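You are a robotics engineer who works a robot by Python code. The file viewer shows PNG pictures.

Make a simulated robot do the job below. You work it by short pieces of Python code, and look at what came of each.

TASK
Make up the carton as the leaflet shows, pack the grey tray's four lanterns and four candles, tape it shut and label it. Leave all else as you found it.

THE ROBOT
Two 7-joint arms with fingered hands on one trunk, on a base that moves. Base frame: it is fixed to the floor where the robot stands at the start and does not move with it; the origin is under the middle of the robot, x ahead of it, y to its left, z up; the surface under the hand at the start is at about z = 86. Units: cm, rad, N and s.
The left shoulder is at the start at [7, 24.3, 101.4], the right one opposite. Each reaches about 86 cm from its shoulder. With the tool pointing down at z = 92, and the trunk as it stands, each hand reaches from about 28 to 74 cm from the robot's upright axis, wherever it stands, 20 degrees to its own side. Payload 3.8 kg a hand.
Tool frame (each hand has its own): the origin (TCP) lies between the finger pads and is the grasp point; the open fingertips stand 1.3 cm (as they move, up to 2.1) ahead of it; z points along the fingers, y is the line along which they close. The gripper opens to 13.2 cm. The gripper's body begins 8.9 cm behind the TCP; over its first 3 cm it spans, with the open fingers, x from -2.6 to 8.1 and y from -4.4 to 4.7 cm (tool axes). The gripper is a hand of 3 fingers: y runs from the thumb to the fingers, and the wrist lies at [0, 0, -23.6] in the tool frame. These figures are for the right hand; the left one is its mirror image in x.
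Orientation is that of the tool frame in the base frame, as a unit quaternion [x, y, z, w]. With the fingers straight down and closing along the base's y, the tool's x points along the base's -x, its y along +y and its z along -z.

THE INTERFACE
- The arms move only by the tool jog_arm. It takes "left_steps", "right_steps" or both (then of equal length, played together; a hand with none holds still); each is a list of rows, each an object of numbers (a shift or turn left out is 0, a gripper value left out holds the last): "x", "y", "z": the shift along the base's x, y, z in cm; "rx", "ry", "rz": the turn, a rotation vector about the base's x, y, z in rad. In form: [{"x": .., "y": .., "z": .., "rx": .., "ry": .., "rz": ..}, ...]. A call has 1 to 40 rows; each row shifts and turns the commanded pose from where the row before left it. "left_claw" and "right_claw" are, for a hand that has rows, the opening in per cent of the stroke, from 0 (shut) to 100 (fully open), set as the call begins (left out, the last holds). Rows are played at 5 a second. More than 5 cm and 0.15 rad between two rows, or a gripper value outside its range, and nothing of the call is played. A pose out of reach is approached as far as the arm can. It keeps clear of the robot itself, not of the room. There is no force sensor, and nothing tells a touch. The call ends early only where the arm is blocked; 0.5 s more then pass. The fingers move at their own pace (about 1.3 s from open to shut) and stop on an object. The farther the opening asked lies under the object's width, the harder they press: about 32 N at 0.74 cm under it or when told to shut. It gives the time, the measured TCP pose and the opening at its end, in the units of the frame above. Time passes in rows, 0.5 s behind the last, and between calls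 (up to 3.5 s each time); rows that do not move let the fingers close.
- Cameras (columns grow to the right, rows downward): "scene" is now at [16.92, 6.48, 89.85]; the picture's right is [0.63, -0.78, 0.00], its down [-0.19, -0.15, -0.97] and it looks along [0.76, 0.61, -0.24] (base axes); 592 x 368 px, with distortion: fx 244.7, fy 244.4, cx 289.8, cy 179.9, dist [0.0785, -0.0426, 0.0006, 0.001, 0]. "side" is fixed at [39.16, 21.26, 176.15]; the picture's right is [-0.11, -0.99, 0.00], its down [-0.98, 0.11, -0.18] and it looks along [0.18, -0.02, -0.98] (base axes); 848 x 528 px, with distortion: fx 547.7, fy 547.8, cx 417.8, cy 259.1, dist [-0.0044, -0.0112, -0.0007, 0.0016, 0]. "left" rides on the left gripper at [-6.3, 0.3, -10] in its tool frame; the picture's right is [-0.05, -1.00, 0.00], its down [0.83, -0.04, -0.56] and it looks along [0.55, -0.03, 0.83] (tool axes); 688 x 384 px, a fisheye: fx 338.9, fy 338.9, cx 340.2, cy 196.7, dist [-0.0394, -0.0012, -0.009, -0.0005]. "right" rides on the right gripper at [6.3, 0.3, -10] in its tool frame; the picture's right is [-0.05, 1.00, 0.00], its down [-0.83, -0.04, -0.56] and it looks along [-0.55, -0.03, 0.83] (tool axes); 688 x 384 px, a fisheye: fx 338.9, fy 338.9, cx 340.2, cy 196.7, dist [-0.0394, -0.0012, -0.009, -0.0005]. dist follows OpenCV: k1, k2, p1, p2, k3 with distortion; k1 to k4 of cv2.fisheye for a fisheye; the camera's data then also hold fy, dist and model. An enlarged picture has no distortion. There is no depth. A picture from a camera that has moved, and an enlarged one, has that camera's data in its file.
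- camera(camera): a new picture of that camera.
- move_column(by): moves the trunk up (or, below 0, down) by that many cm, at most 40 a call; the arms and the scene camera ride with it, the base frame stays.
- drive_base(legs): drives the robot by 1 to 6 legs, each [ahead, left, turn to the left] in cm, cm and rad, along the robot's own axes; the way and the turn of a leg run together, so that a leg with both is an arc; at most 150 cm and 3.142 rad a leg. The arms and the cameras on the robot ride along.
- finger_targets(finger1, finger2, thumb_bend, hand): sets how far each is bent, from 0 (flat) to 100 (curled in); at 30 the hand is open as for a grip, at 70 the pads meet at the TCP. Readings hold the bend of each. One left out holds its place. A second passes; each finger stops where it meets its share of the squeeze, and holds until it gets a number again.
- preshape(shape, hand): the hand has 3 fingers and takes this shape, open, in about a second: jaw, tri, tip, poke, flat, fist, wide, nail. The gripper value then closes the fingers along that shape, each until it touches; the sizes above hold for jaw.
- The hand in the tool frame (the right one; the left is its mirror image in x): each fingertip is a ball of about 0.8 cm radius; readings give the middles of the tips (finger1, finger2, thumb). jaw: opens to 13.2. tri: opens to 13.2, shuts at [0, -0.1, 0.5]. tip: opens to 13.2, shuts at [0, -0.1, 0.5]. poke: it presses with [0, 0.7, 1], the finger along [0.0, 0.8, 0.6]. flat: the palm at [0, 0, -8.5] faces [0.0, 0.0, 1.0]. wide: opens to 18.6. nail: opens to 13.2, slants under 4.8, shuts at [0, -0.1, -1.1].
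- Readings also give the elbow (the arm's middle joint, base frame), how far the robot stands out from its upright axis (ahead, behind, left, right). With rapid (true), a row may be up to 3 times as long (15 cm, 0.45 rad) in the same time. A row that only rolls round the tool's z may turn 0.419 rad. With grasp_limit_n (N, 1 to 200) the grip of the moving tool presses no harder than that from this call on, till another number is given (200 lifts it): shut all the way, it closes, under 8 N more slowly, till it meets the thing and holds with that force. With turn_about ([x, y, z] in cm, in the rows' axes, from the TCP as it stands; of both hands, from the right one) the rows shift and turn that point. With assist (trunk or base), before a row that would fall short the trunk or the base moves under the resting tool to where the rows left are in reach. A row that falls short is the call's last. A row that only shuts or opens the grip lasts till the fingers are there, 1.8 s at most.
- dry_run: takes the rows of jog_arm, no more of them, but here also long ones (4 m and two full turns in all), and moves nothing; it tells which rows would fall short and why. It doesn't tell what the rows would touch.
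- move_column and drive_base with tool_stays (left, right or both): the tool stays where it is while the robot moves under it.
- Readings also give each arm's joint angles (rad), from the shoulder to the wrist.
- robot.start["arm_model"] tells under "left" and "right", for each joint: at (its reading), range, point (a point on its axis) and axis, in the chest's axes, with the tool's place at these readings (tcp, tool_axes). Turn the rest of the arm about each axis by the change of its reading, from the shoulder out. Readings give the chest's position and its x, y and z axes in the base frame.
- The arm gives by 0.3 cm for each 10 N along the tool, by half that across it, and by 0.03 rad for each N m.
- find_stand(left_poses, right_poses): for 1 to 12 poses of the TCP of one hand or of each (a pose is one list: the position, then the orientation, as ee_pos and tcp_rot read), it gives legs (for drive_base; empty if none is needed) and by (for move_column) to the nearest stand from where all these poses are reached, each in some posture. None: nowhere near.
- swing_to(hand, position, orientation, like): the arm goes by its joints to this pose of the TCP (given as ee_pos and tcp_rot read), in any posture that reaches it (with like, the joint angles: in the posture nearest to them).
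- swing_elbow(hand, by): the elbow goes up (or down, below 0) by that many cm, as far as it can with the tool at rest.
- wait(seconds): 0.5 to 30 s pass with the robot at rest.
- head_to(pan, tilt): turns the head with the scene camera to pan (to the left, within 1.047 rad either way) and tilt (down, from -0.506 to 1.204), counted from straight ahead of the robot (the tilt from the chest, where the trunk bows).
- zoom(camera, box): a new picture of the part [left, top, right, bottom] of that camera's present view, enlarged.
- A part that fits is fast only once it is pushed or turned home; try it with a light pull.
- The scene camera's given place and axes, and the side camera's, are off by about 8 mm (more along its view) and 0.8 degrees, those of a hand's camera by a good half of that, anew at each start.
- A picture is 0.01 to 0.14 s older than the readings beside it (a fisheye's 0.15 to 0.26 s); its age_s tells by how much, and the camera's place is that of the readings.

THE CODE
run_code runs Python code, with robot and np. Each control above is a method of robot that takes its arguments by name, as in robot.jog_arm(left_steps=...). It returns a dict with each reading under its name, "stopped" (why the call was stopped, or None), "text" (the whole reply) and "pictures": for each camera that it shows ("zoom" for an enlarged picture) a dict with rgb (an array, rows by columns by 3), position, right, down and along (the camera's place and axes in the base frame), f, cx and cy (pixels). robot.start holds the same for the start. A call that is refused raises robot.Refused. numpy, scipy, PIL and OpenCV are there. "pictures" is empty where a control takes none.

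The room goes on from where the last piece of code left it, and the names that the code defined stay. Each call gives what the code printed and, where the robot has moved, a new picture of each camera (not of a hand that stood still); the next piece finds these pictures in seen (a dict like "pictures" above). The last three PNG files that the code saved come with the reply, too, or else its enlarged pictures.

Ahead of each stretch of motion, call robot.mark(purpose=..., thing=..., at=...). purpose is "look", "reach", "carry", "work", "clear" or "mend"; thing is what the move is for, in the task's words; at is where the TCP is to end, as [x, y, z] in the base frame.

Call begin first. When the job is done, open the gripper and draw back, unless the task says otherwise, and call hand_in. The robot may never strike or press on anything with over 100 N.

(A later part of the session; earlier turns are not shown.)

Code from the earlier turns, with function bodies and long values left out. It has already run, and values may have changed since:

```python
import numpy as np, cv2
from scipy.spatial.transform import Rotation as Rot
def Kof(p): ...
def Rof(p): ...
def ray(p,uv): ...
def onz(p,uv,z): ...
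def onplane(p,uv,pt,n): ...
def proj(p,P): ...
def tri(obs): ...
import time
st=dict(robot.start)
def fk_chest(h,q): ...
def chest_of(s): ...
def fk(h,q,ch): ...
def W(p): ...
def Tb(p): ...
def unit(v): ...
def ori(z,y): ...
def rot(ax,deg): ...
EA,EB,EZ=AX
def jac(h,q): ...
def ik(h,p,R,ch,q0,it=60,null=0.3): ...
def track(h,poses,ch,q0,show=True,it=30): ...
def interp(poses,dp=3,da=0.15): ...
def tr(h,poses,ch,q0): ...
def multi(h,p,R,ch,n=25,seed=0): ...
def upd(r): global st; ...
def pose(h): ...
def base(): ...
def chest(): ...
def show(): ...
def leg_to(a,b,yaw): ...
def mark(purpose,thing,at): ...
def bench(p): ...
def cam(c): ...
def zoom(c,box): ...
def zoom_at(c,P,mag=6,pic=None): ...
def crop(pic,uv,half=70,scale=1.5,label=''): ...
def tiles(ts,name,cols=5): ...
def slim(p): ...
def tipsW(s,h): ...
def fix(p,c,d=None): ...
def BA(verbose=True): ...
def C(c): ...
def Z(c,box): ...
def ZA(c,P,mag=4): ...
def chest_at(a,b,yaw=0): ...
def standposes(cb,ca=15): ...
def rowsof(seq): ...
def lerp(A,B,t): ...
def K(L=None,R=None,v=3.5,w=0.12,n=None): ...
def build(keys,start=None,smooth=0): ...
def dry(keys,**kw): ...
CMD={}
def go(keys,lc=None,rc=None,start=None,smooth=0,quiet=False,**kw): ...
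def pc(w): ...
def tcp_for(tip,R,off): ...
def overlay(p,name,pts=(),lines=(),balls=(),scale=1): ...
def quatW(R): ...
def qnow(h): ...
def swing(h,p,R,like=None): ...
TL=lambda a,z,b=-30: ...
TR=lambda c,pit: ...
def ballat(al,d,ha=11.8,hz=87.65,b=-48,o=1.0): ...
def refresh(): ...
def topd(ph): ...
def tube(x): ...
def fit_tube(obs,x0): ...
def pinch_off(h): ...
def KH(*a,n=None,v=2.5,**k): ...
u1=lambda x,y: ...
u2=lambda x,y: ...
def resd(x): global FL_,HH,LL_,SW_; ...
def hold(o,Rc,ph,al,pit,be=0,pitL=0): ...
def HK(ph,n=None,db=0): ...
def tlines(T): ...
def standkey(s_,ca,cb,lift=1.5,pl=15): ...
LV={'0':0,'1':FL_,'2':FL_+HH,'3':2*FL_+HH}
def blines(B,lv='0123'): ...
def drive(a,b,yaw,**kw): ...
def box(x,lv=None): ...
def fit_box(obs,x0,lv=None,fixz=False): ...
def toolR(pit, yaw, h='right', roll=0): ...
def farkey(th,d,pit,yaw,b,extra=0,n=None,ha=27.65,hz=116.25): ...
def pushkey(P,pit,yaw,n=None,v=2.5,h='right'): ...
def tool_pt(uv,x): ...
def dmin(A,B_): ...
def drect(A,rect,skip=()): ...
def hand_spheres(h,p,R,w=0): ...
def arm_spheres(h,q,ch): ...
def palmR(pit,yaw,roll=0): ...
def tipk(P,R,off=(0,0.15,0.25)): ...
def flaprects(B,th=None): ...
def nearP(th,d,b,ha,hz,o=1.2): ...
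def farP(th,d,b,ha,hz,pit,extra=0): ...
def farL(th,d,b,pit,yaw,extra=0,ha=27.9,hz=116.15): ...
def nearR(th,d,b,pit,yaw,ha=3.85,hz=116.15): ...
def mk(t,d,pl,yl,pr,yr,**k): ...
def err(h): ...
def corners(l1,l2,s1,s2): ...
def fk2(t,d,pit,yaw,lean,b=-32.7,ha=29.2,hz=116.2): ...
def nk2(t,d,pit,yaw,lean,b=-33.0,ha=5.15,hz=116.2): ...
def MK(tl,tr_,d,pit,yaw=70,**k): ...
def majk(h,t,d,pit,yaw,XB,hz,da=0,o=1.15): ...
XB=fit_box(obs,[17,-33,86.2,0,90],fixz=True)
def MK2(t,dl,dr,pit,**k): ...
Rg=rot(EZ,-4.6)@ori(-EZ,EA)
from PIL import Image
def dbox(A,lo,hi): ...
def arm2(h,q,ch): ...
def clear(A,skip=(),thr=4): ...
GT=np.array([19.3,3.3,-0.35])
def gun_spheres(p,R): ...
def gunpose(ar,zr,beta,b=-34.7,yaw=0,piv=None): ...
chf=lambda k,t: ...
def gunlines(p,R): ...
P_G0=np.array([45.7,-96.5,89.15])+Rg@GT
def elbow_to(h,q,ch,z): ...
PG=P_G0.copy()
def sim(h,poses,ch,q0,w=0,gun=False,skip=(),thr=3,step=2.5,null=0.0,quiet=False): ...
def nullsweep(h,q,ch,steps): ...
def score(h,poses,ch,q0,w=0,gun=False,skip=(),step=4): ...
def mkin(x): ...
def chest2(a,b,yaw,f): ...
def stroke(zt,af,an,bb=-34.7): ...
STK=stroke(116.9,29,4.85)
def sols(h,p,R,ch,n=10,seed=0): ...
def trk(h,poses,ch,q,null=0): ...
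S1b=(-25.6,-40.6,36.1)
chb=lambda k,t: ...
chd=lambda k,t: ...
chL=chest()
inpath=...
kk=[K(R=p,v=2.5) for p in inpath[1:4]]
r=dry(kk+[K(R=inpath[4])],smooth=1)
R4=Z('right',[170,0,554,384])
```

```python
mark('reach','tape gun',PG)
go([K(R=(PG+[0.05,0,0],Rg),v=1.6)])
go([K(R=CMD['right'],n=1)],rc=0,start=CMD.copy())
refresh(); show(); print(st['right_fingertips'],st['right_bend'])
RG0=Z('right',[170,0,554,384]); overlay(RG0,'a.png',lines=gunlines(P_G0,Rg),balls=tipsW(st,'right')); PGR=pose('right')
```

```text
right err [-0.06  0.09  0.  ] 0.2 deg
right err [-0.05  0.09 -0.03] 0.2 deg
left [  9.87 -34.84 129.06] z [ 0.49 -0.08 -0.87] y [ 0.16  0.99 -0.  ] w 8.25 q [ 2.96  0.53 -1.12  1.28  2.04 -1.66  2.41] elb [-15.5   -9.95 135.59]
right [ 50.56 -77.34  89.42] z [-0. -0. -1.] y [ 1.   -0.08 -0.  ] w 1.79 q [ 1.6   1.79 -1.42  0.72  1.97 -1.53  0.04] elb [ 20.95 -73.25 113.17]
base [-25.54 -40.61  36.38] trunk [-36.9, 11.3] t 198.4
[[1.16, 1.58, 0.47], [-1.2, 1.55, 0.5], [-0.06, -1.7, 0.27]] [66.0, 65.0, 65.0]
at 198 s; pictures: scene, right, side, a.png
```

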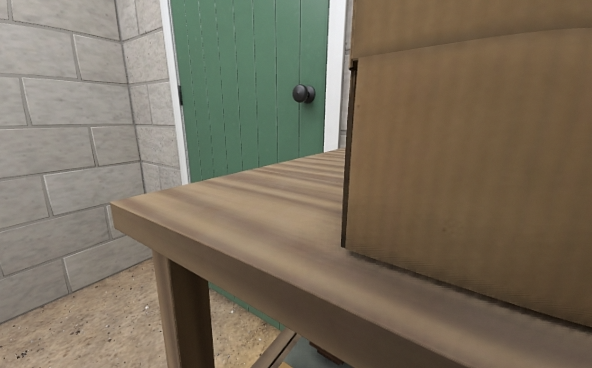

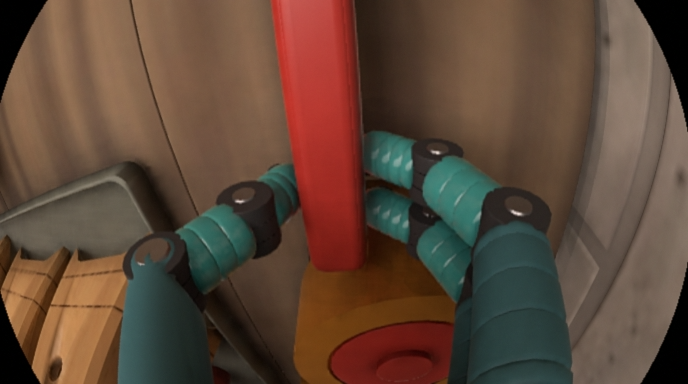

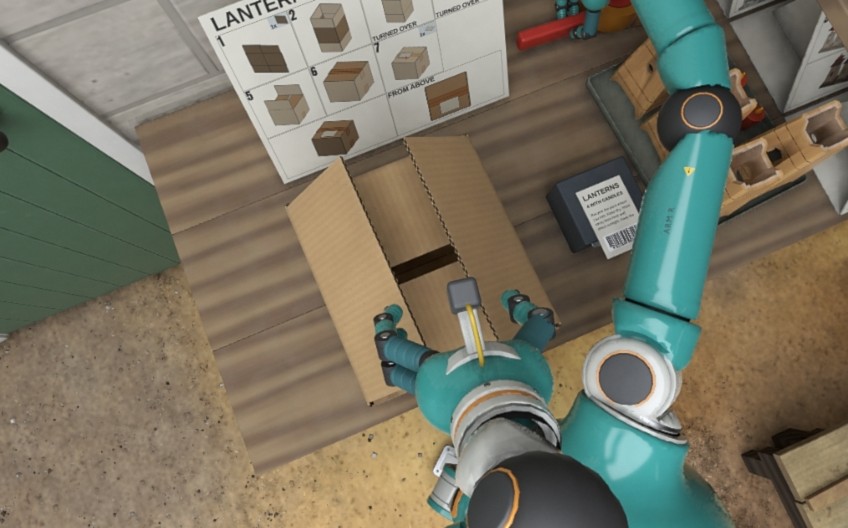

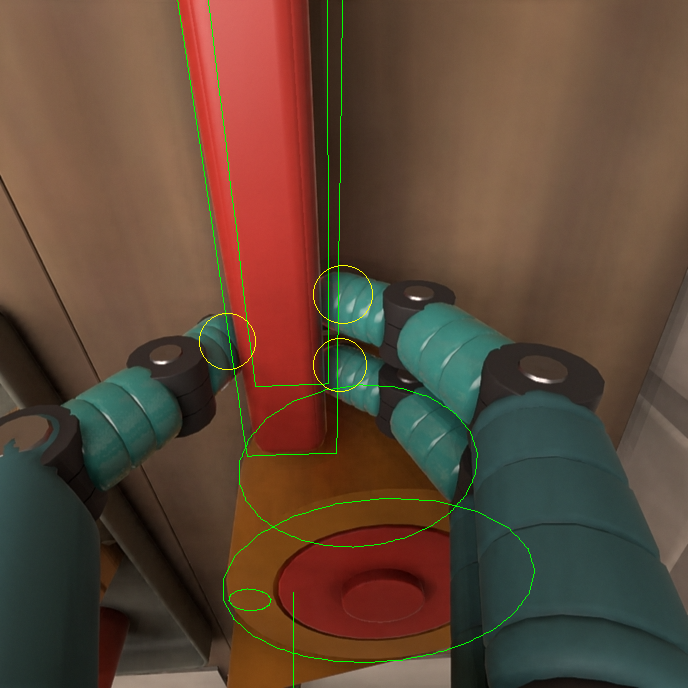

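```python
mark('carry','tape gun',STK[0][0])
go([K(R=(PG+[0,0.2,4],Rg),v=1.4)],start=CMD.copy())
refresh(); show(); print(st['right_fingertips'])
RG1=Z('right',[170,0,554,384]); Image.fromarray(np.hstack([RG0['rgb'],RG1['rgb']])).save('a.png')
```

```text
right err [ 0.15 -0.15 -0.12] 0.5 deg
settled right [ 0.16 -0.03 -0.01]
left [  9.9  -34.87 129.05] z [ 0.49 -0.08 -0.87] y [ 0.16  0.99 -0.  ] w 8.25 q [ 2.96  0.53 -1.12  1.28  2.04 -1.66  2.41] elb [-15.5   -9.95 135.59]
right [ 50.84 -77.5   93.37] z [-0.    0.01 -1.  ] y [ 1.   -0.08 -0.  ] w 1.73 q [ 1.71  1.76 -1.36  0.61  1.85 -1.66 -0.  ] elb [ 21.65 -72.38 113.78]
base [-25.55 -40.61  36.38] trunk [-36.9, 11.3] t 199.5
[[1.23, 1.75, 0.51], [-1.23, 1.7, 0.77], [-0.05, -1.54, 0.19]]
at 199 s; pictures: scene, right, side, a.png
```

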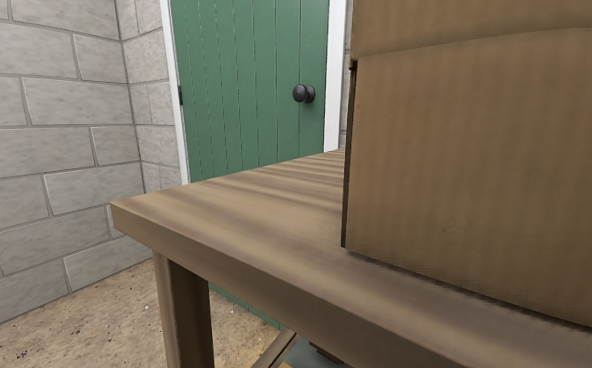

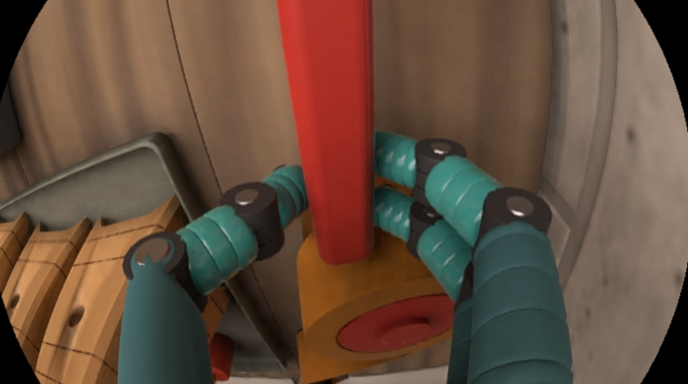

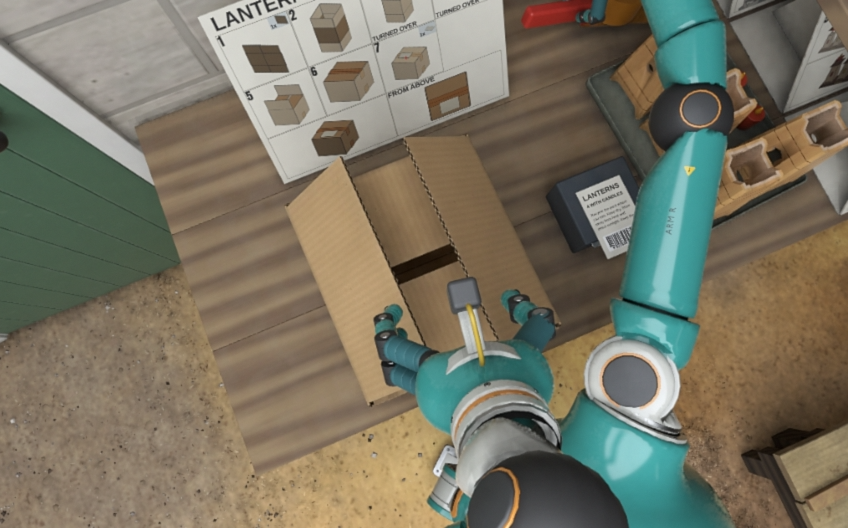

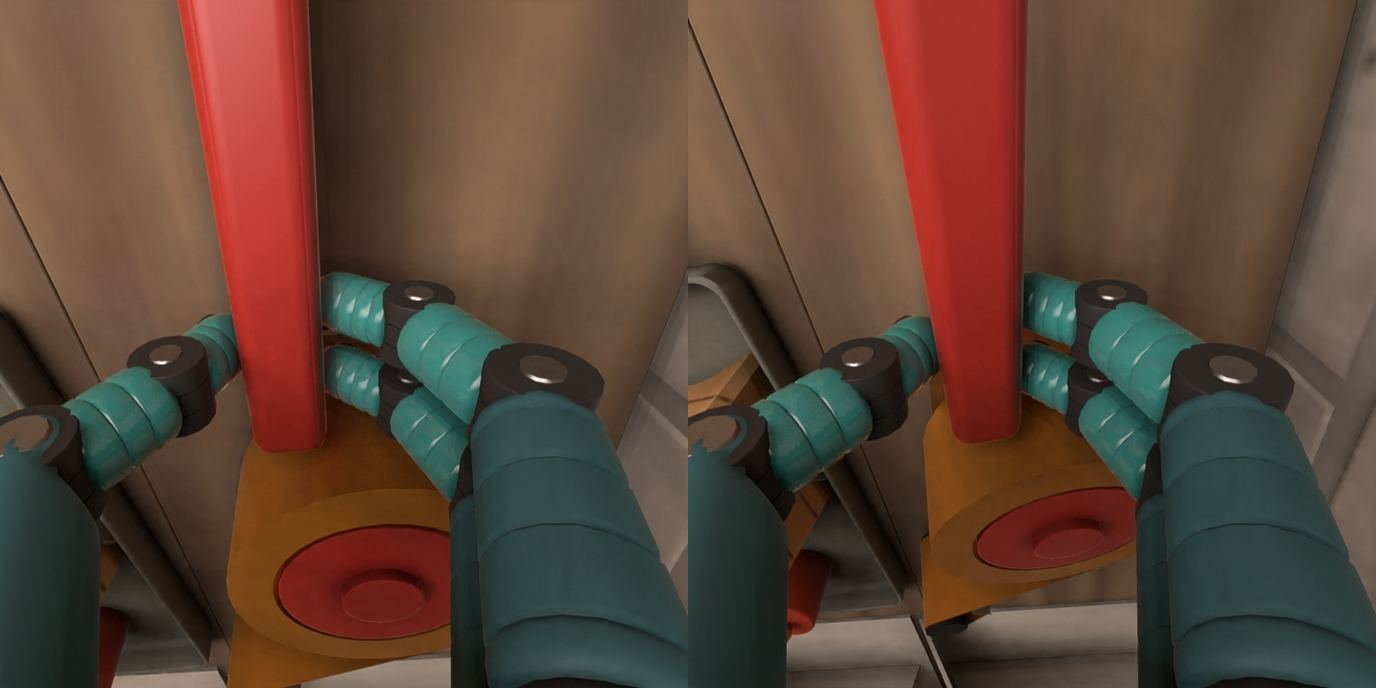

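```python
mark('mend','tape gun',[52.4,-86.6,89.6])
go([K(R=(PG+[0.05,0,0.15],Rg),v=2)],start=CMD.copy())
go([K(R=CMD['right'],n=1)],rc=pc(6),start=CMD.copy())
refresh(); show()
R4=Z('right',[170,0,554,384]); overlay(R4,'a.png',lines=gunlines(P_G0,Rg),balls=tipsW(st,'right'))
z1=Z('side',[500,0,700,125]); overlay(z1,'b.png',lines=gunlines(P_G0,Rg))
```

```text
right err [ 0.1  -0.06  0.06] 0.9 deg
right err [ 0.18 -0.04 -0.03] 0.2 deg
settled right [ 0.12  0.15 -0.07]
left [  9.86 -34.85 129.06] z [ 0.49 -0.08 -0.87] y [ 0.16  0.99 -0.  ] w 8.25 q [ 2.96  0.53 -1.12  1.28  2.04 -1.66  2.41] elb [-15.5   -9.95 135.59]
right [ 50.89 -77.42  89.55] z [-0. -0. -1.] y [ 1.   -0.08 -0.  ] w 5.95 q [ 1.58  1.77 -1.38  0.69  1.95 -1.55  0.02] elb [ 21.21 -72.91 112.81]
base [-25.54 -40.61  36.38] trunk [-36.9, 11.3] t 201.7
at 202 s; pictures: scene, right, side, a.png, b.png
```

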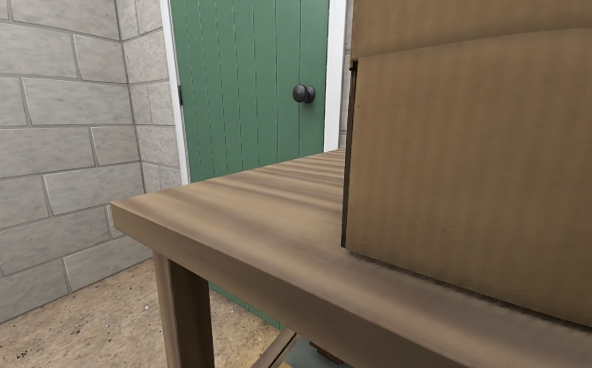

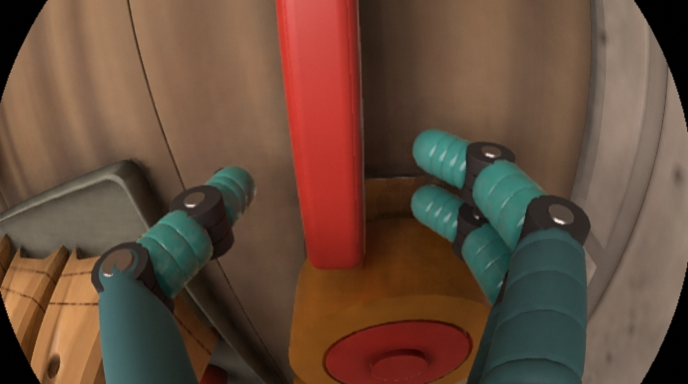

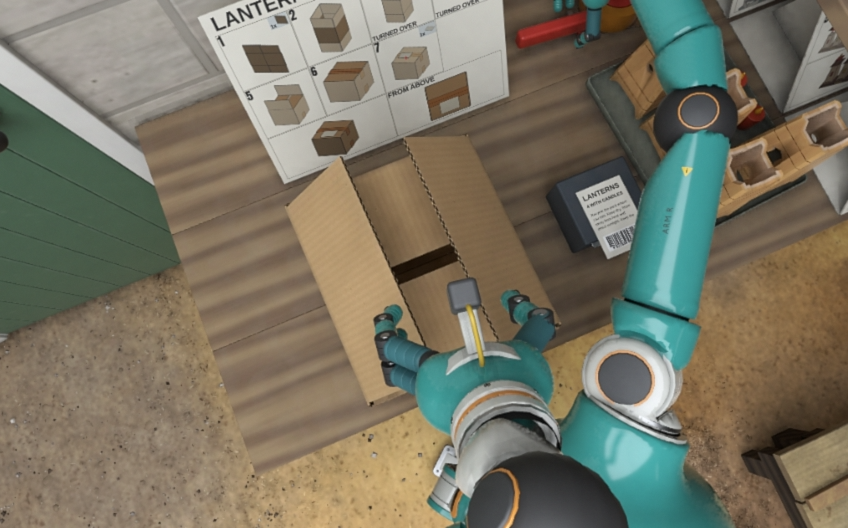

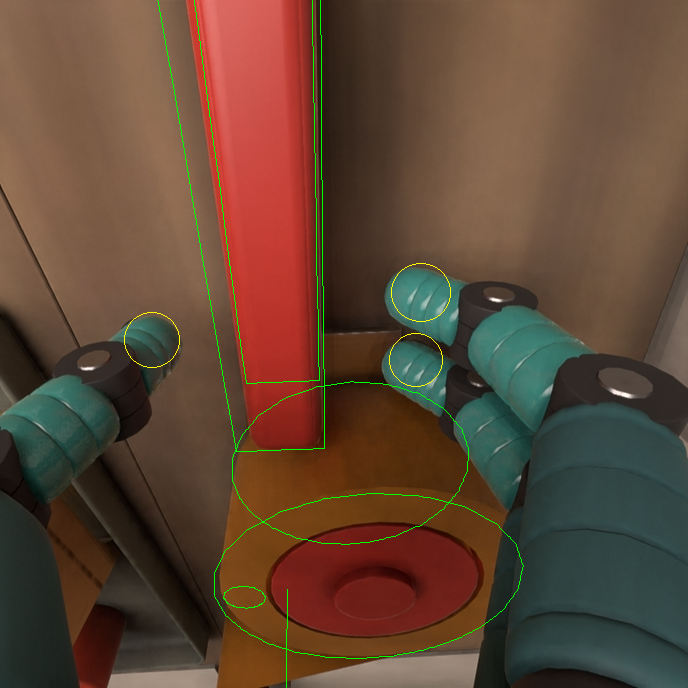

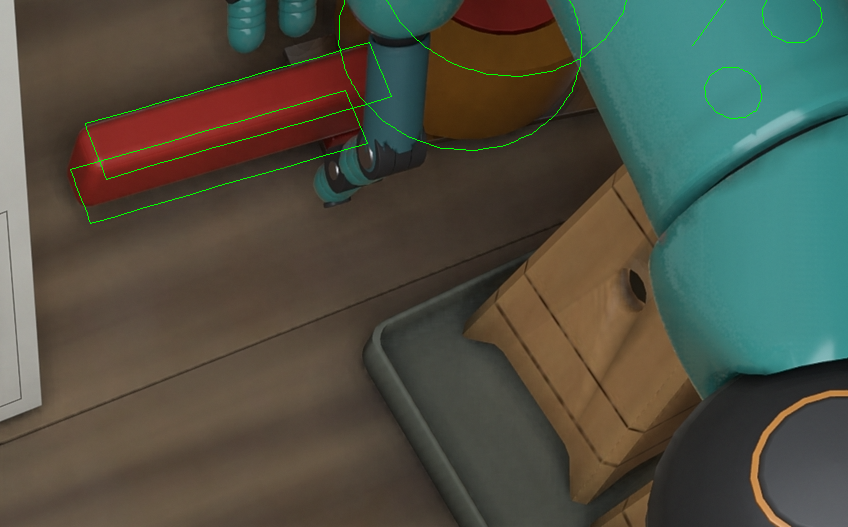

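```python
G0=(np.array([45.75,-96.5,89.15]),rot(EZ,-0.7)@Rg)
def setgrip(psi,phi):
    global GT,RGH
    GT=np.array([10.4,5.9,-0.4]); RGH=rot(EZ,-psi)@rot(EB,-phi)   # axes here are the gun's X,Y,Z
def hand_of(G): return G[0]+G[1]@GT,G[1]@RGH
def gun_of(P): Rq=P[1]@RGH.T; return np.array(P[0])-Rq@GT,Rq
def gun_spheres(p,R):
    o,Rq=gun_of((p,R))
    S=[((0,0,z),1.3,'roller') for z in(-1.5,1.6)]+[((10.4+3.3*np.cos(t),5.9+3.3*np.sin(t),z),2.0,'roll') for t in np.arange(8)*np.pi/4 for z in(-0.8,0.9)]
    S+=[((x,3.3,0),1.6,'handle') for x in(18,21,24,27.5)]+[((x,0.8,2.2),0.9,'plate') for x in(3,6,10,14,17.5)]+[((1.2,2.4,z),0.6,'blade') for z in(-2,2)]
    return [(o+Rq@np.array(c,float),r_,n) for c,r_,n in S]
def glines(G):
    F=lambda c: G[0]+G[1]@np.array(c,float); L=[]
    for z in(-1.6,1.6):
        c=[F((x,y,z)) for x,y in((16.5,2.2),(29,2.2),(29,4.4),(16.5,4.4))]; L+=list(zip(c,c[1:]+c[:1]))
    for z in (-2.65,2.55):
        c=[F((10.4+5.3*np.cos(t),5.9+5.3*np.sin(t),z)) for t in np.linspace(0,2*np.pi,25)]; L+=list(zip(c[:-1],c[1:]))
        c=[F((1.25*np.cos(t),1.25*np.sin(t),z)) for t in np.linspace(0,2*np.pi,13)]; L+=list(zip(c[:-1],c[1:]))
    L.append((F((0.86,2.59,-2.6)),F((0.86,2.59,2.5))))
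    return L
def gunG(ar,zr,beta,b=-34.7):
    X=np.array([-np.cos(np.radians(beta)),0,np.sin(np.radians(beta))]); return np.array([ar,b,zr]),np.c_[X,np.cross(EB,X),EB]
def gunpose(ar,zr,beta,b=-34.7): return hand_of(gunG(ar,zr,beta,b))
def gat(c,Rq): return hand_of((np.array(c,float)-Rq@np.array([10.4,5.9,0]),Rq))   # roll centre at c
refresh(); chL=chest()
for psi,phi in ((25,20),(35,22)):
    setgrip(psi,phi); PG2,RG2=hand_of(G0); print('=====',psi,phi,PG2,RG2[:,2],RG2[:,1])
    inp=[pose('right'),(np.array([51.,-77.8,94.3]),lerp(pose('right'),(PG2,RG2),0.3)[1]),(PG2-RG2[:,2]*5.2,RG2),(PG2,RG2)]
    q=sim('right',inp,chL,qnow('right'),w=13)
    Rq=G0[1]; c0=G0[0]+Rq@np.array([10.4,5.9,0])
    outp=[(PG2,RG2),gat(c0+[0,0.3,4],Rq),gat((52,-84,102),rot(EB,-10)@Rq),gat((49.5,-80,112),rot(EB,-28)@Rq),gat((46,-62,116),rot(EA,22)@rot(EB,-22)@Rq),gat((42.5,-45,120),rot(EA,58)@rot(EB,-8)@Rq),gunpose(33.5,112,90)]
    q=sim('right',outp,chL,q,w=10.6,gun=True); STK=stroke(116.9,29,4.85)
    q=sim('right',[outp[-1]]+STK[:4],chL,q,w=10.6,gun=True,skip=('carton','tent'))
```

```text
===== 25 20 [ 52.59 -86.69  89.55] [ 0.12 -0.32 -0.94] [0.94 0.34 0.  ]
r [ 51.  -77.8  94.3] q [ 1.73  1.79 -1.34  0.74  1.72 -1.65 -0.04] err 0.0 marg 0.36 elb [ 21. -73. 114.] {}
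r [ 52.  -85.   94.4] q [ 1.68  1.86 -1.39  0.81  1.57 -1.49 -0.34] err 0.0 marg 0.40 elb [ 20. -75. 115.] {'lanF': (2.3, 'tip'), 'wall': (2.9, 'tip')}
r [ 52.6 -86.7  89.6] q [ 1.56  1.81 -1.46  0.74  1.71 -1.34 -0.37] err 0.0 marg 0.57 elb [ 20. -74. 113.] {'wall': (2.3, 'tip')}
r [ 52.6 -86.4  93.6] q [ 1.66  1.82 -1.41  0.7   1.6  -1.46 -0.41] err 0.0 marg 0.55 elb [ 20. -74. 114.] {}
r [ 51.9 -84.  102.4] q [ 1.81  2.   -1.27  1.01  1.42 -1.54 -0.22] err 0.0 marg 0.47 elb [ 16. -77. 117.] {'shelf': (1.7, 'wrist'), 'leaf': (2.6, 'handle')}
r [ 49.3 -80.  112.4] q [ 1.89  2.2  -1.11  1.44  1.31 -1.54  0.05] err 0.0 marg 0.37 elb [ 11. -81. 118.] {'shelf': (0.7, 'fore'), 'leaf': (2.3, 'handle'), 'lanF': (2.3, 'roller')}
r [ 45.9 -62.1 116.3] q [ 2.02  1.94 -0.87  1.46  1.49 -1.88  0.43] err 0.0 marg 0.13 elb [ 17. -76. 118.] {'shelf': (1.2, 'fore'), 'lanF': (2.8, 'roller')}
r [ 42.4 -45.3 120.2] q [ 2.03  1.82 -0.81  1.38  2.   -1.63  0.71] err 0.0 marg 0.13 elb [ 19. -73. 118.] {}
r [ 39.4 -35.1 122.4] q [ 1.84  1.97 -0.94  1.65  2.59 -0.88  0.45] err 0.0 marg 0.27 elb [ 17. -77. 117.] {'carton': (2.9, 'roller')}
r [ 36.2 -35.1 121.8] q [ 1.83  2.05 -0.95  1.79  2.63 -0.8   0.48] err 0.0 marg 0.24 elb [ 14. -78. 118.] {}
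r [ 36.2 -35.1 127.3] q [ 1.89  1.95 -0.8   1.65  2.46 -0.97  0.66] err 0.0 marg 0.29 elb [ 17. -76. 118.] {}
r [ 34.9 -35.1 128.6] q [ 1.92  1.94 -0.77  1.67  2.43 -1.    0.73] err 0.0 marg 0.43 elb [ 17. -76. 118.] {}
r [ 21.9 -35.1 128.6] q [ 1.96  2.16 -0.66  2.07  2.46 -0.86  1.02] err 0.0 marg 0.40 elb [ 11. -81. 119.] {}
===== 35 22 [ 52.59 -86.69  89.55] [ 0.19 -0.33 -0.93] [0.87 0.5  0.  ]
r [ 51.  -77.8  94.3] q [ 1.72  1.81 -1.33  0.78  1.72 -1.63 -0.07] err 0.0 marg 0.38 elb [ 21. -73. 114.] {}
r [ 51.6 -85.   94.4] q [ 1.64  1.96 -1.4   0.99  1.6  -1.39 -0.41] err 0.0 marg 0.42 elb [ 17. -77. 116.] {'lanF': (2.2, 'tip')}
r [ 52.6 -86.7  89.6] q [ 1.56  1.9  -1.5   0.9   1.72 -1.24 -0.46] err 0.0 marg 0.62 elb [ 19. -76. 114.] {'wall': (2.6, 'tip')}
r [ 52.6 -86.4  93.6] q [ 1.63  1.91 -1.43  0.87  1.63 -1.36 -0.49] err 0.0 marg 0.65 elb [ 18. -76. 115.] {}
r [ 51.9 -84.  102.4] q [ 1.74  2.07 -1.26  1.13  1.46 -1.44 -0.33] err 0.0 marg 0.50 elb [ 15. -78. 117.] {'shelf': (2.2, 'wrist'), 'leaf': (2.6, 'handle')}
r [ 49.3 -80.  112.4] q [ 1.81  2.27 -1.1   1.52  1.33 -1.43 -0.06] err 0.0 marg 0.30 elb [  9. -81. 119.] {'shelf': (0.7, 'fore'), 'leaf': (2.3, 'handle'), 'lanF': (2.3, 'roller')}
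r [ 45.9 -62.1 116.3] q [ 1.92  1.99 -0.8   1.54  1.49 -1.8   0.3 ] err 0.0 marg 0.21 elb [ 16. -77. 118.] {'shelf': (1.1, 'fore'), 'lanF': (2.8, 'roller')}
r [ 42.4 -45.3 120.2] q [ 1.97  1.85 -0.75  1.45  1.95 -1.58  0.6 ] err 0.0 marg 0.20 elb [ 19. -74. 118.] {}
r [ 39.4 -35.1 122.4] q [ 1.81  2.   -0.91  1.72  2.52 -0.8   0.37] err 0.0 marg 0.34 elb [ 16. -77. 118.] {'carton': (2.9, 'roller')}
r [ 36.2 -35.1 121.8] q [ 1.81  2.09 -0.92  1.86  2.54 -0.73  0.41] err 0.0 marg 0.32 elb [ 14. -79. 118.] {}
r [ 36.2 -35.1 127.3] q [ 1.85  1.98 -0.75  1.72  2.39 -0.91  0.58] err 0.0 marg 0.36 elb [ 16. -77. 118.] {}
r [ 34.9 -35.1 128.6] q [ 1.87  1.97 -0.72  1.73  2.35 -0.94  0.65] err 0.0 marg 0.51 elb [ 16. -77. 118.] {}
r [ 21.9 -35.1 128.6] q [ 1.92  2.19 -0.6   2.11  2.37 -0.83  0.95] err 0.0 marg 0.37 elb [ 10. -81. 119.] {}
at 202 s; pictures: none, as the robot has not moved
```

```python
setgrip(28,21); PG2,RG2=hand_of(G0)
mark('reach','tape gun',PG2)
kk=[K(R=(np.array([51.3,-77.9,94.3]),lerp(pose('right'),(PG2,RG2),0.3)[1]),v=1.7),K(R=(PG2-RG2[:,2]*4.6+[0.2,0,0],RG2),v=2)]
r=dry(kk+[K(R=(PG2,RG2))],smooth=1)
if 'every row is in reach' in r['text']:
    go(kk,rc=100,smooth=1); refresh(); show()
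    R4=Z('right',[60,0,630,384]); overlay(R4,'a.png',lines=glines(G0),balls=tipsW(st,'right'))
```

```text
9 rows: every row is in reach
right fingertips at the last pose, as now bent (base frame): [[100.2, -17.3, 88.7], [101.7, -19.0, 89.6], [95.0, -23.0, 89.3]]
right err [-0.34 -0.11  0.2 ] 0.3 deg
settled right [0.24 0.19 0.03]
left [  9.83 -34.86 129.07] z [ 0.49 -0.08 -0.87] y [ 0.16  0.99 -0.  ] w 8.25 q [ 2.96  0.53 -1.12  1.28  2.04 -1.66  2.41] elb [-15.5   -9.95 135.59]
right [ 52.05 -85.1   94.07] z [ 0.14 -0.33 -0.93] y [ 0.92  0.39 -0.  ] w 13.12 q [ 1.61  1.89 -1.36  0.87  1.58 -1.44 -0.36] elb [ 18.82 -75.3  114.79]
base [-25.54 -40.61  36.38] trunk [-36.9, 11.3] t 203.5
at 204 s; pictures: scene, right, side, a.png
```

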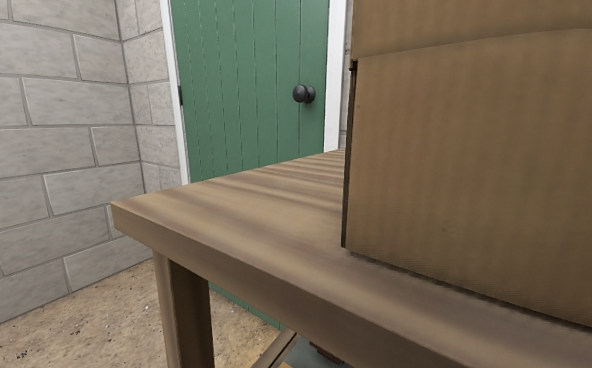

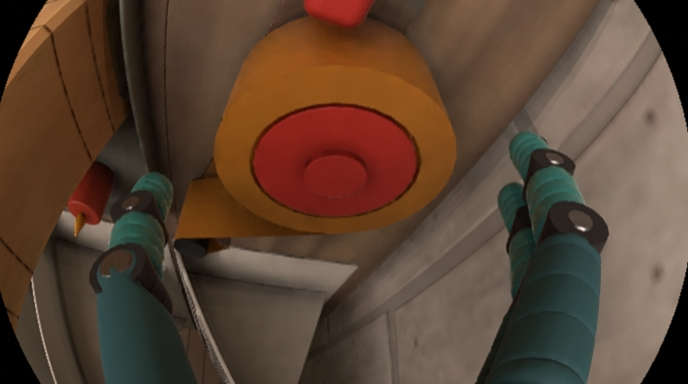

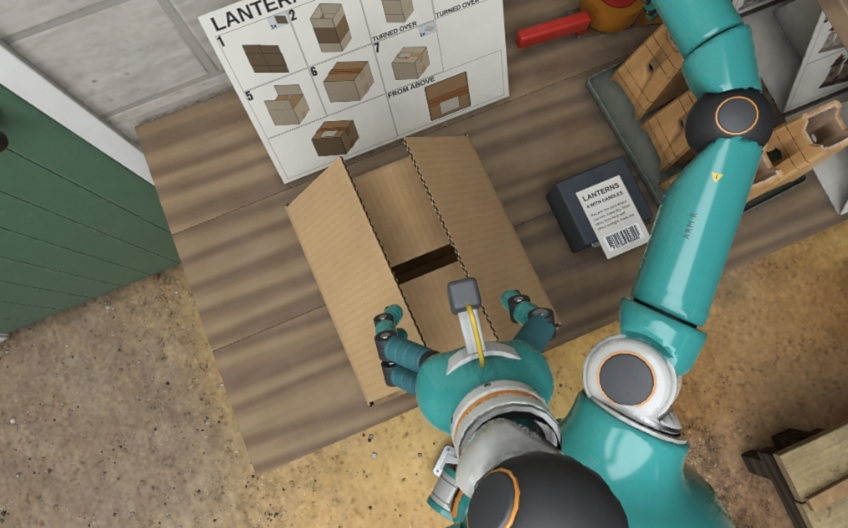

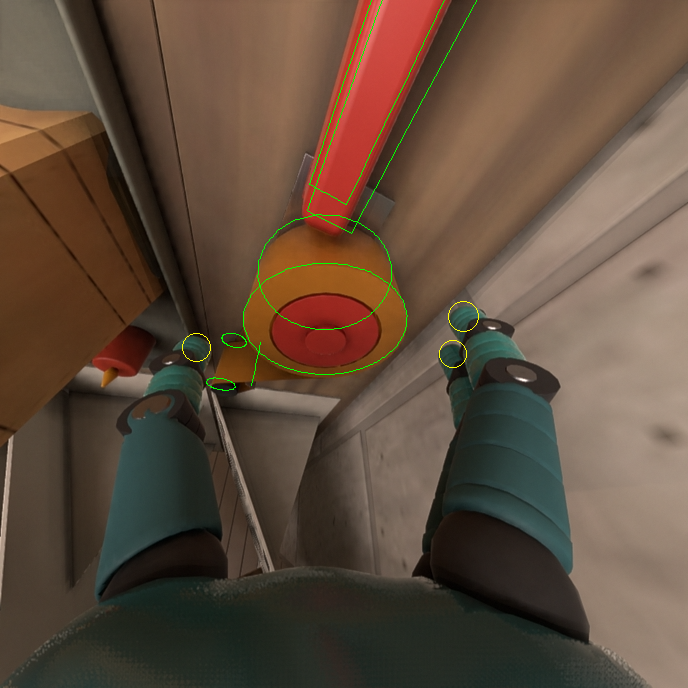

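```python
go([K(R=(PG2+[0.1,0,0],RG2),v=2)])
go([K(R=CMD['right'],n=1)],rc=0,start=CMD.copy())
refresh(); print(st['right_fingertips'],st['right_width']); RG0=C('right'); PGR=pose('right'); SD0=Z('side',[500,0,700,125])
mark('carry','tape gun',STK[0][0])
go([K(R=(PG2+[0.1,0.2,3.5],RG2),v=1.4)],start=CMD.copy())
refresh(); show(); print(st['right_fingertips'])
RG1=C('right'); Image.fromarray(np.vstack([RG0['rgb'],RG1['rgb']])).save('a.png')
```

```text
right err [-0.11  0.02 -0.07] 0.3 deg
right err [-0.08  0.19 -0.06] 0.2 deg
[[1.21, 5.81, 0.52], [-1.23, 5.72, 0.47], [0.05, -5.85, 0.38]] 9.69
right err [-0.13  0.15 -0.07] 0.3 deg
settled right [ 0.19 -0.12 -0.17]
left [  9.91 -34.86 129.05] z [ 0.49 -0.08 -0.87] y [ 0.16  0.99 -0.  ] w 8.25 q [ 2.96  0.53 -1.12  1.28  2.04 -1.66  2.41] elb [-15.5   -9.95 135.59]
right [ 52.74 -86.46  92.81] z [ 0.14 -0.33 -0.93] y [ 0.92  0.39 -0.  ] w 9.68 q [ 1.57  1.85 -1.35  0.78  1.61 -1.41 -0.41] elb [ 19.45 -74.72 114.06]
base [-25.54 -40.61  36.38] trunk [-36.9, 11.2] t 208.5
[[1.21, 5.81, 0.52], [-1.23, 5.72, 0.47], [0.05, -5.85, 0.38]]
at 208 s; pictures: scene, right, side, a.png
```

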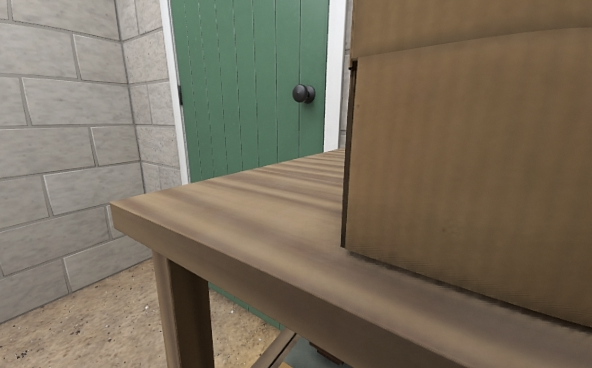

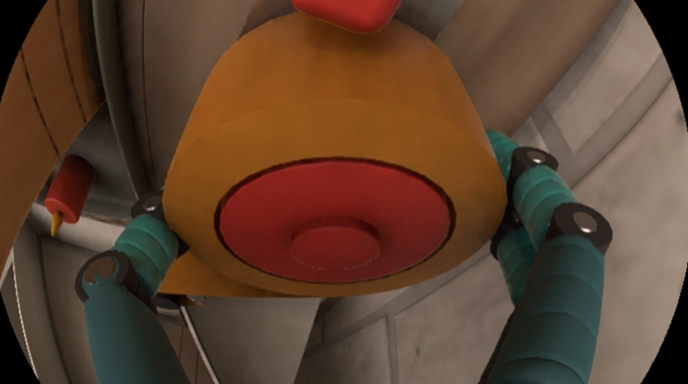

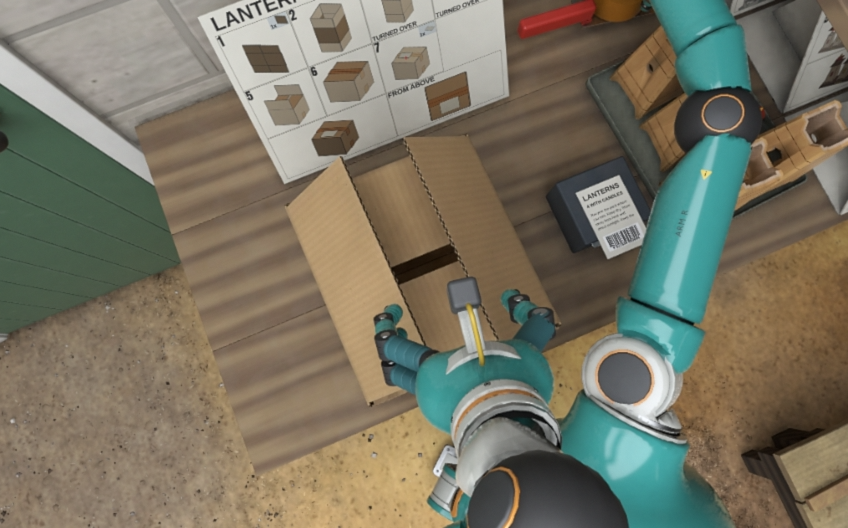

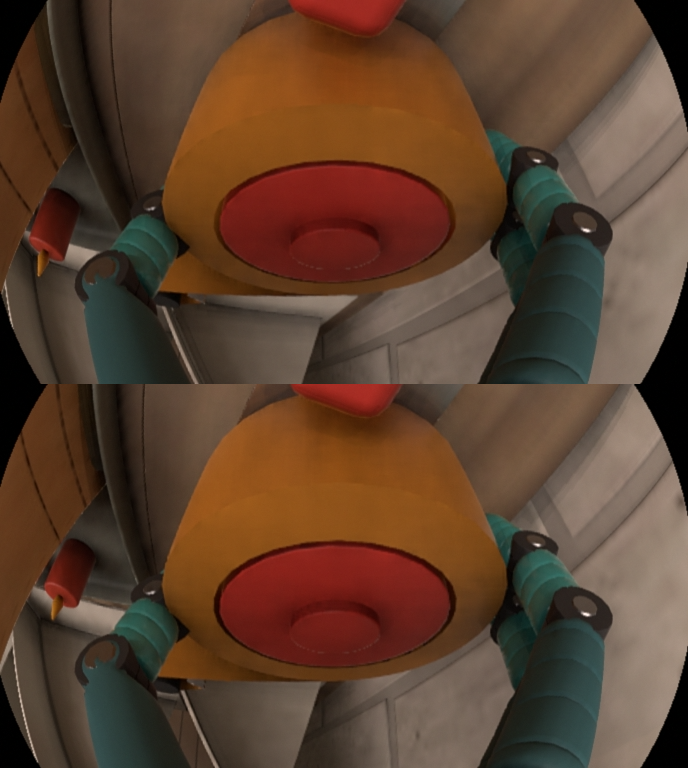

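```python
refresh(); chL=chest(); Rq=G0[1]; q0=qnow('right')
PT0=gunpose(34,112,90)
def mkout(x):
    x=x.reshape(-1,6); return [pose('right')]+[gat(v[:3],rot(EZ,v[5])@rot(EA,v[4])@rot(EB,v[3])@Rq) for v in x]+[PT0]
x=np.array([52,-84,102,-10,-4,0, 49.5,-79,111,-25,-5,0, 46,-62,116,-22,22,0, 42.5,-45,120,-8,58,0.])
def sc_(x):
    P=mkout(x); w,mm,q=score('right',P[:-1],chL,q0,9.7,True,step=3.5)
    L=sum(np.linalg.norm(b[0]-a[0])+12*Rot.from_matrix(b[1]@a[1].T).magnitude() for a,b in zip(P[:-1],P[1:]))
    return min(w[0],3.2)+min(mm,0.12)*5-0.02*L,w,mm,L
best=sc_(x); print(best); t0=time.time(); rg=np.random.default_rng(1)
while time.time()-t0<50:
    y=x+rg.normal(size=24)*np.tile([1.2,1.5,1.5,6,6,6],4)*rg.choice([0.4,1])*(rg.random(24)<0.4)
    s_=sc_(y)
    if s_[0]>best[0]: best=s_; x=y
print(np.round(x.reshape(-1,6),1),best); XOUT=x
q=sim('right',mkout(x),chL,q0,w=9.7,gun=True,thr=4)
```

```text
(np.float64(0.5434407581088581), (np.float64(1.7999999853589623), 'leaf', 'handle'), np.float64(0.139184682111952), np.float64(92.8279613625052))
[[ 51.8 -85.  103.5  -3.7  -9.9   3.9]
 [ 49.  -81.9 112.3 -19.9 -13.   -5.3]
 [ 45.5 -58.2 113.8 -22.2  18.2   1.6]
 [ 45.7 -45.2 116.5  -8.1  54.2   0.5]] (np.float64(1.8132829051405959), (np.float64(3.2999999870093277), 'shelf', 'fore'), np.float64(0.12024297986662513), np.float64(99.33585474297021))
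r [ 51.8 -84.9 103.9] q [ 1.75  1.95 -1.17  1.02  1.23 -1.64 -0.37] err 0.0 marg 0.37 elb [ 18. -76. 116.] {'wall': (3.9, 'tip'), 'shelf': (3.5, 'wrist')}
r [ 48.9 -81.8 112.7] q [ 1.82  2.08 -1.03  1.37  1.08 -1.76 -0.05] err 0.0 marg 0.25 elb [ 14. -79. 118.] {'shelf': (3.3, 'fore'), 'leaf': (3.4, 'handle'), 'brk': (3.7, 'hous'), 'lanF': (3.7, 'roller')}
r [ 45.3 -58.3 114.1] q [ 1.99  1.91 -0.89  1.61  1.46 -1.85  0.49] err 0.0 marg 0.12 elb [ 18. -76. 118.] {'shelf': (3.6, 'fore'), 'lanF': (3.8, 'roller')}
r [ 45.7 -45.5 116.7] q [ 1.98  1.78 -0.85  1.33  1.93 -1.6   0.59] err 0.0 marg 0.17 elb [ 20. -72. 117.] {}
r [ 39.9 -35.1 122.4] q [ 1.82  1.96 -0.9   1.65  2.56 -0.87  0.43] err 0.0 marg 0.31 elb [ 17. -76. 117.] {'carton': (3.4, 'roller'), 'tent': (3.7, 'f')}
at 208 s; pictures: none, as the robot has not moved
```

```python
mark('carry','tape gun',PT0[0])
kk=[K(R=p,v=2.8,w=0.09) for p in mkout(XOUT)[1:]]
r=dry(kk,smooth=1)
if 'every row is in reach' in r['text']:
    go(kk,smooth=1); refresh(); show(); print(st['right_fingertips'])
```

```text
34 rows: every row is in reach
right fingertips at the last pose, as now bent (base frame): [[75.7, 27.7, 126.1], [76.9, 27.1, 124.1], [66.5, 24.5, 119.7]]
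right err [-0.19 -0.1   0.2 ] 0.6 deg
settled right [0.05 0.02 0.2 ]
left [  9.89 -34.84 129.05] z [ 0.49 -0.08 -0.87] y [ 0.16  0.99 -0.  ] w 8.25 q [ 2.96  0.53 -1.12  1.29  2.04 -1.65  2.42] elb [-15.19 -10.11 135.2 ]
right [ 39.75 -35.18 122.8 ] z [ 0.17  0.94 -0.31] y [ 0.89 -0.    0.46] w 9.68 q [ 1.74  1.97 -0.84  1.65  2.58 -0.87  0.43] elb [ 16.32 -76.69 117.42]
base [-25.54 -40.61  36.38] trunk [-36.9, 11.2] t 216.4
[[1.21, 5.81, 0.52], [-1.23, 5.72, 0.47], [0.05, -5.85, 0.38]]
at 216 s; pictures: scene, right, side
```

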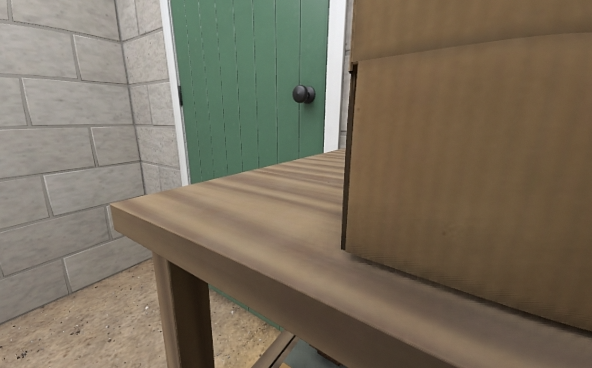

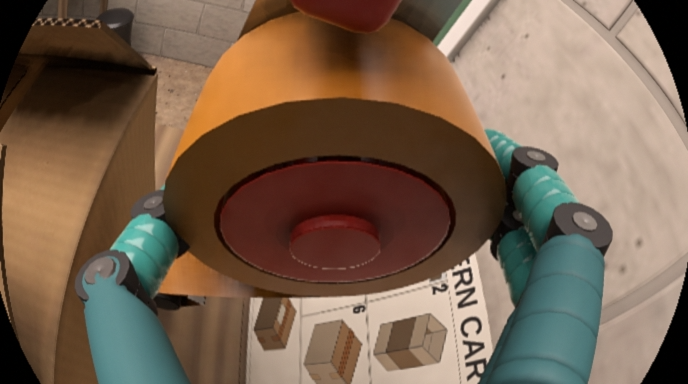

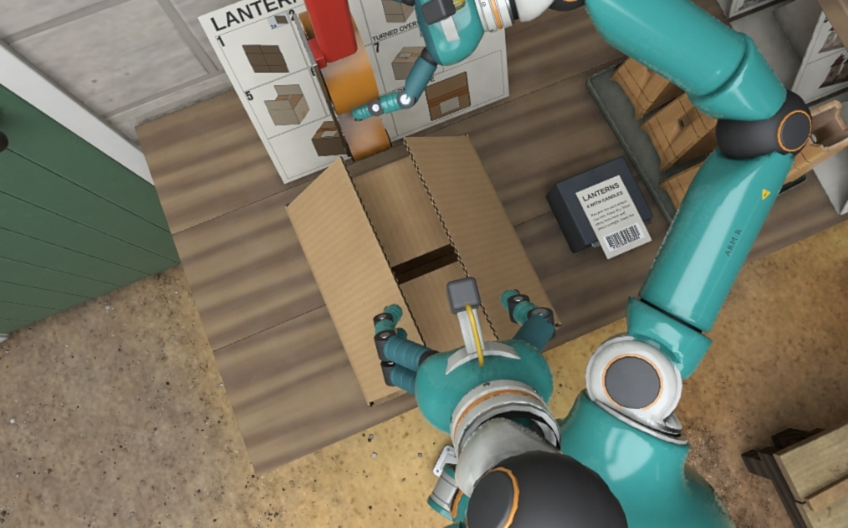

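```python
Gn=gun_of(pose('right')); print(Gn, XB, LV)
PA=Z('side',[230,0,490,180]); PB=C('right'); PC=Z('left',[200,0,480,140]); PL=C('left')
B=box(XB,LV)
overlay(PA,'a.png',lines=glines(Gn)+blines(B,LV)); overlay(PB,'b.png',lines=glines(Gn)+blines(B,LV),scale=2); overlay(PC,'c.png',lines=glines(Gn)+blines(B,LV))
```

```text
(array([ 33.75, -34.72, 112.46]), array([[ 0.01,  1.  ,  0.  ],
       [-0.01, -0.  ,  1.  ],
       [ 1.  , -0.01,  0.01]])) [ 16.92 -34.39  86.2    1.95  88.36] {'0': 0, '1': 11.0, '2': 30.3, '3': 41.3}
Traceback (most recent call last):
  File "code128", line 5, in <module>
    overlay(PA,'a.png',lines=glines(Gn)+blines(B,LV)); overlay(PB,'b.png',lines=glines(Gn)+blines(B,LV),scale=2); overlay(PC,'c.png',lines=glines(Gn)+blines(B,LV))
                                        ~~~~~~^^^^^^
  File "code60", line 11, in blines
    def blines(B,lv='0123'): return [(B[a+n],B[b+n]) for n in lv for a,b in(('NL','FL'),('FL','FR'),('FR','NR'),('NR','NL'))]+[(B[a+lv[0]],B[a+lv[-1]]) for a in('NL','FL','FR','NR')]
                                                                                                                                    ~~^^^
KeyError: 0
at 216 s; pictures: 521_zoom.png, 523_zoom.png
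```

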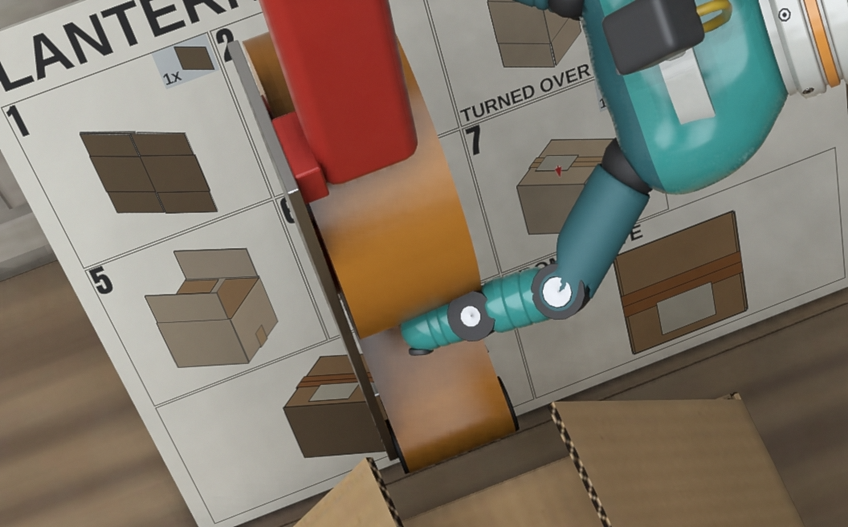

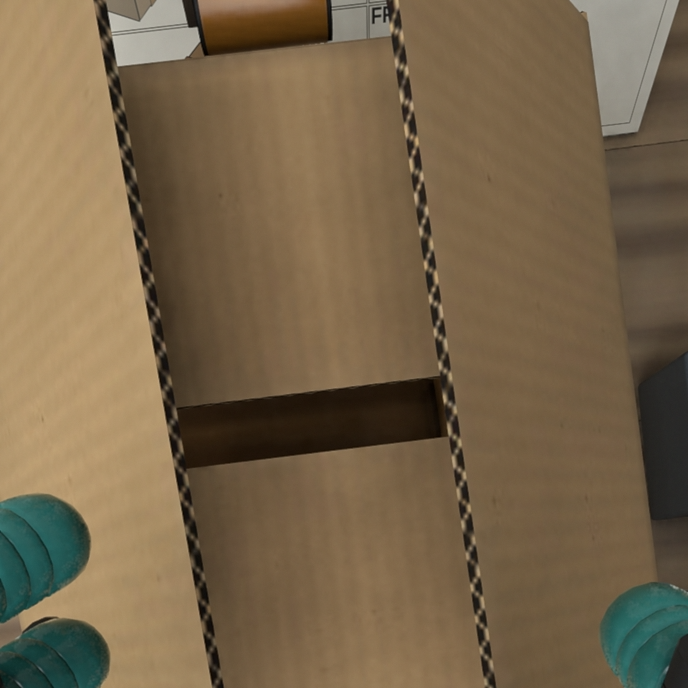

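```python
B=box(XB)
overlay(PA,'a.png',lines=glines(Gn)+blines(B,'012'),scale=1.5); overlay(PB,'b.png',lines=glines(Gn)+blines(B,'012'),scale=2); overlay(PC,'c.png',lines=glines(Gn)+blines(B,'012'),scale=1.5)
```

```text
at 216 s; pictures: a.png, b.png, c.png
```

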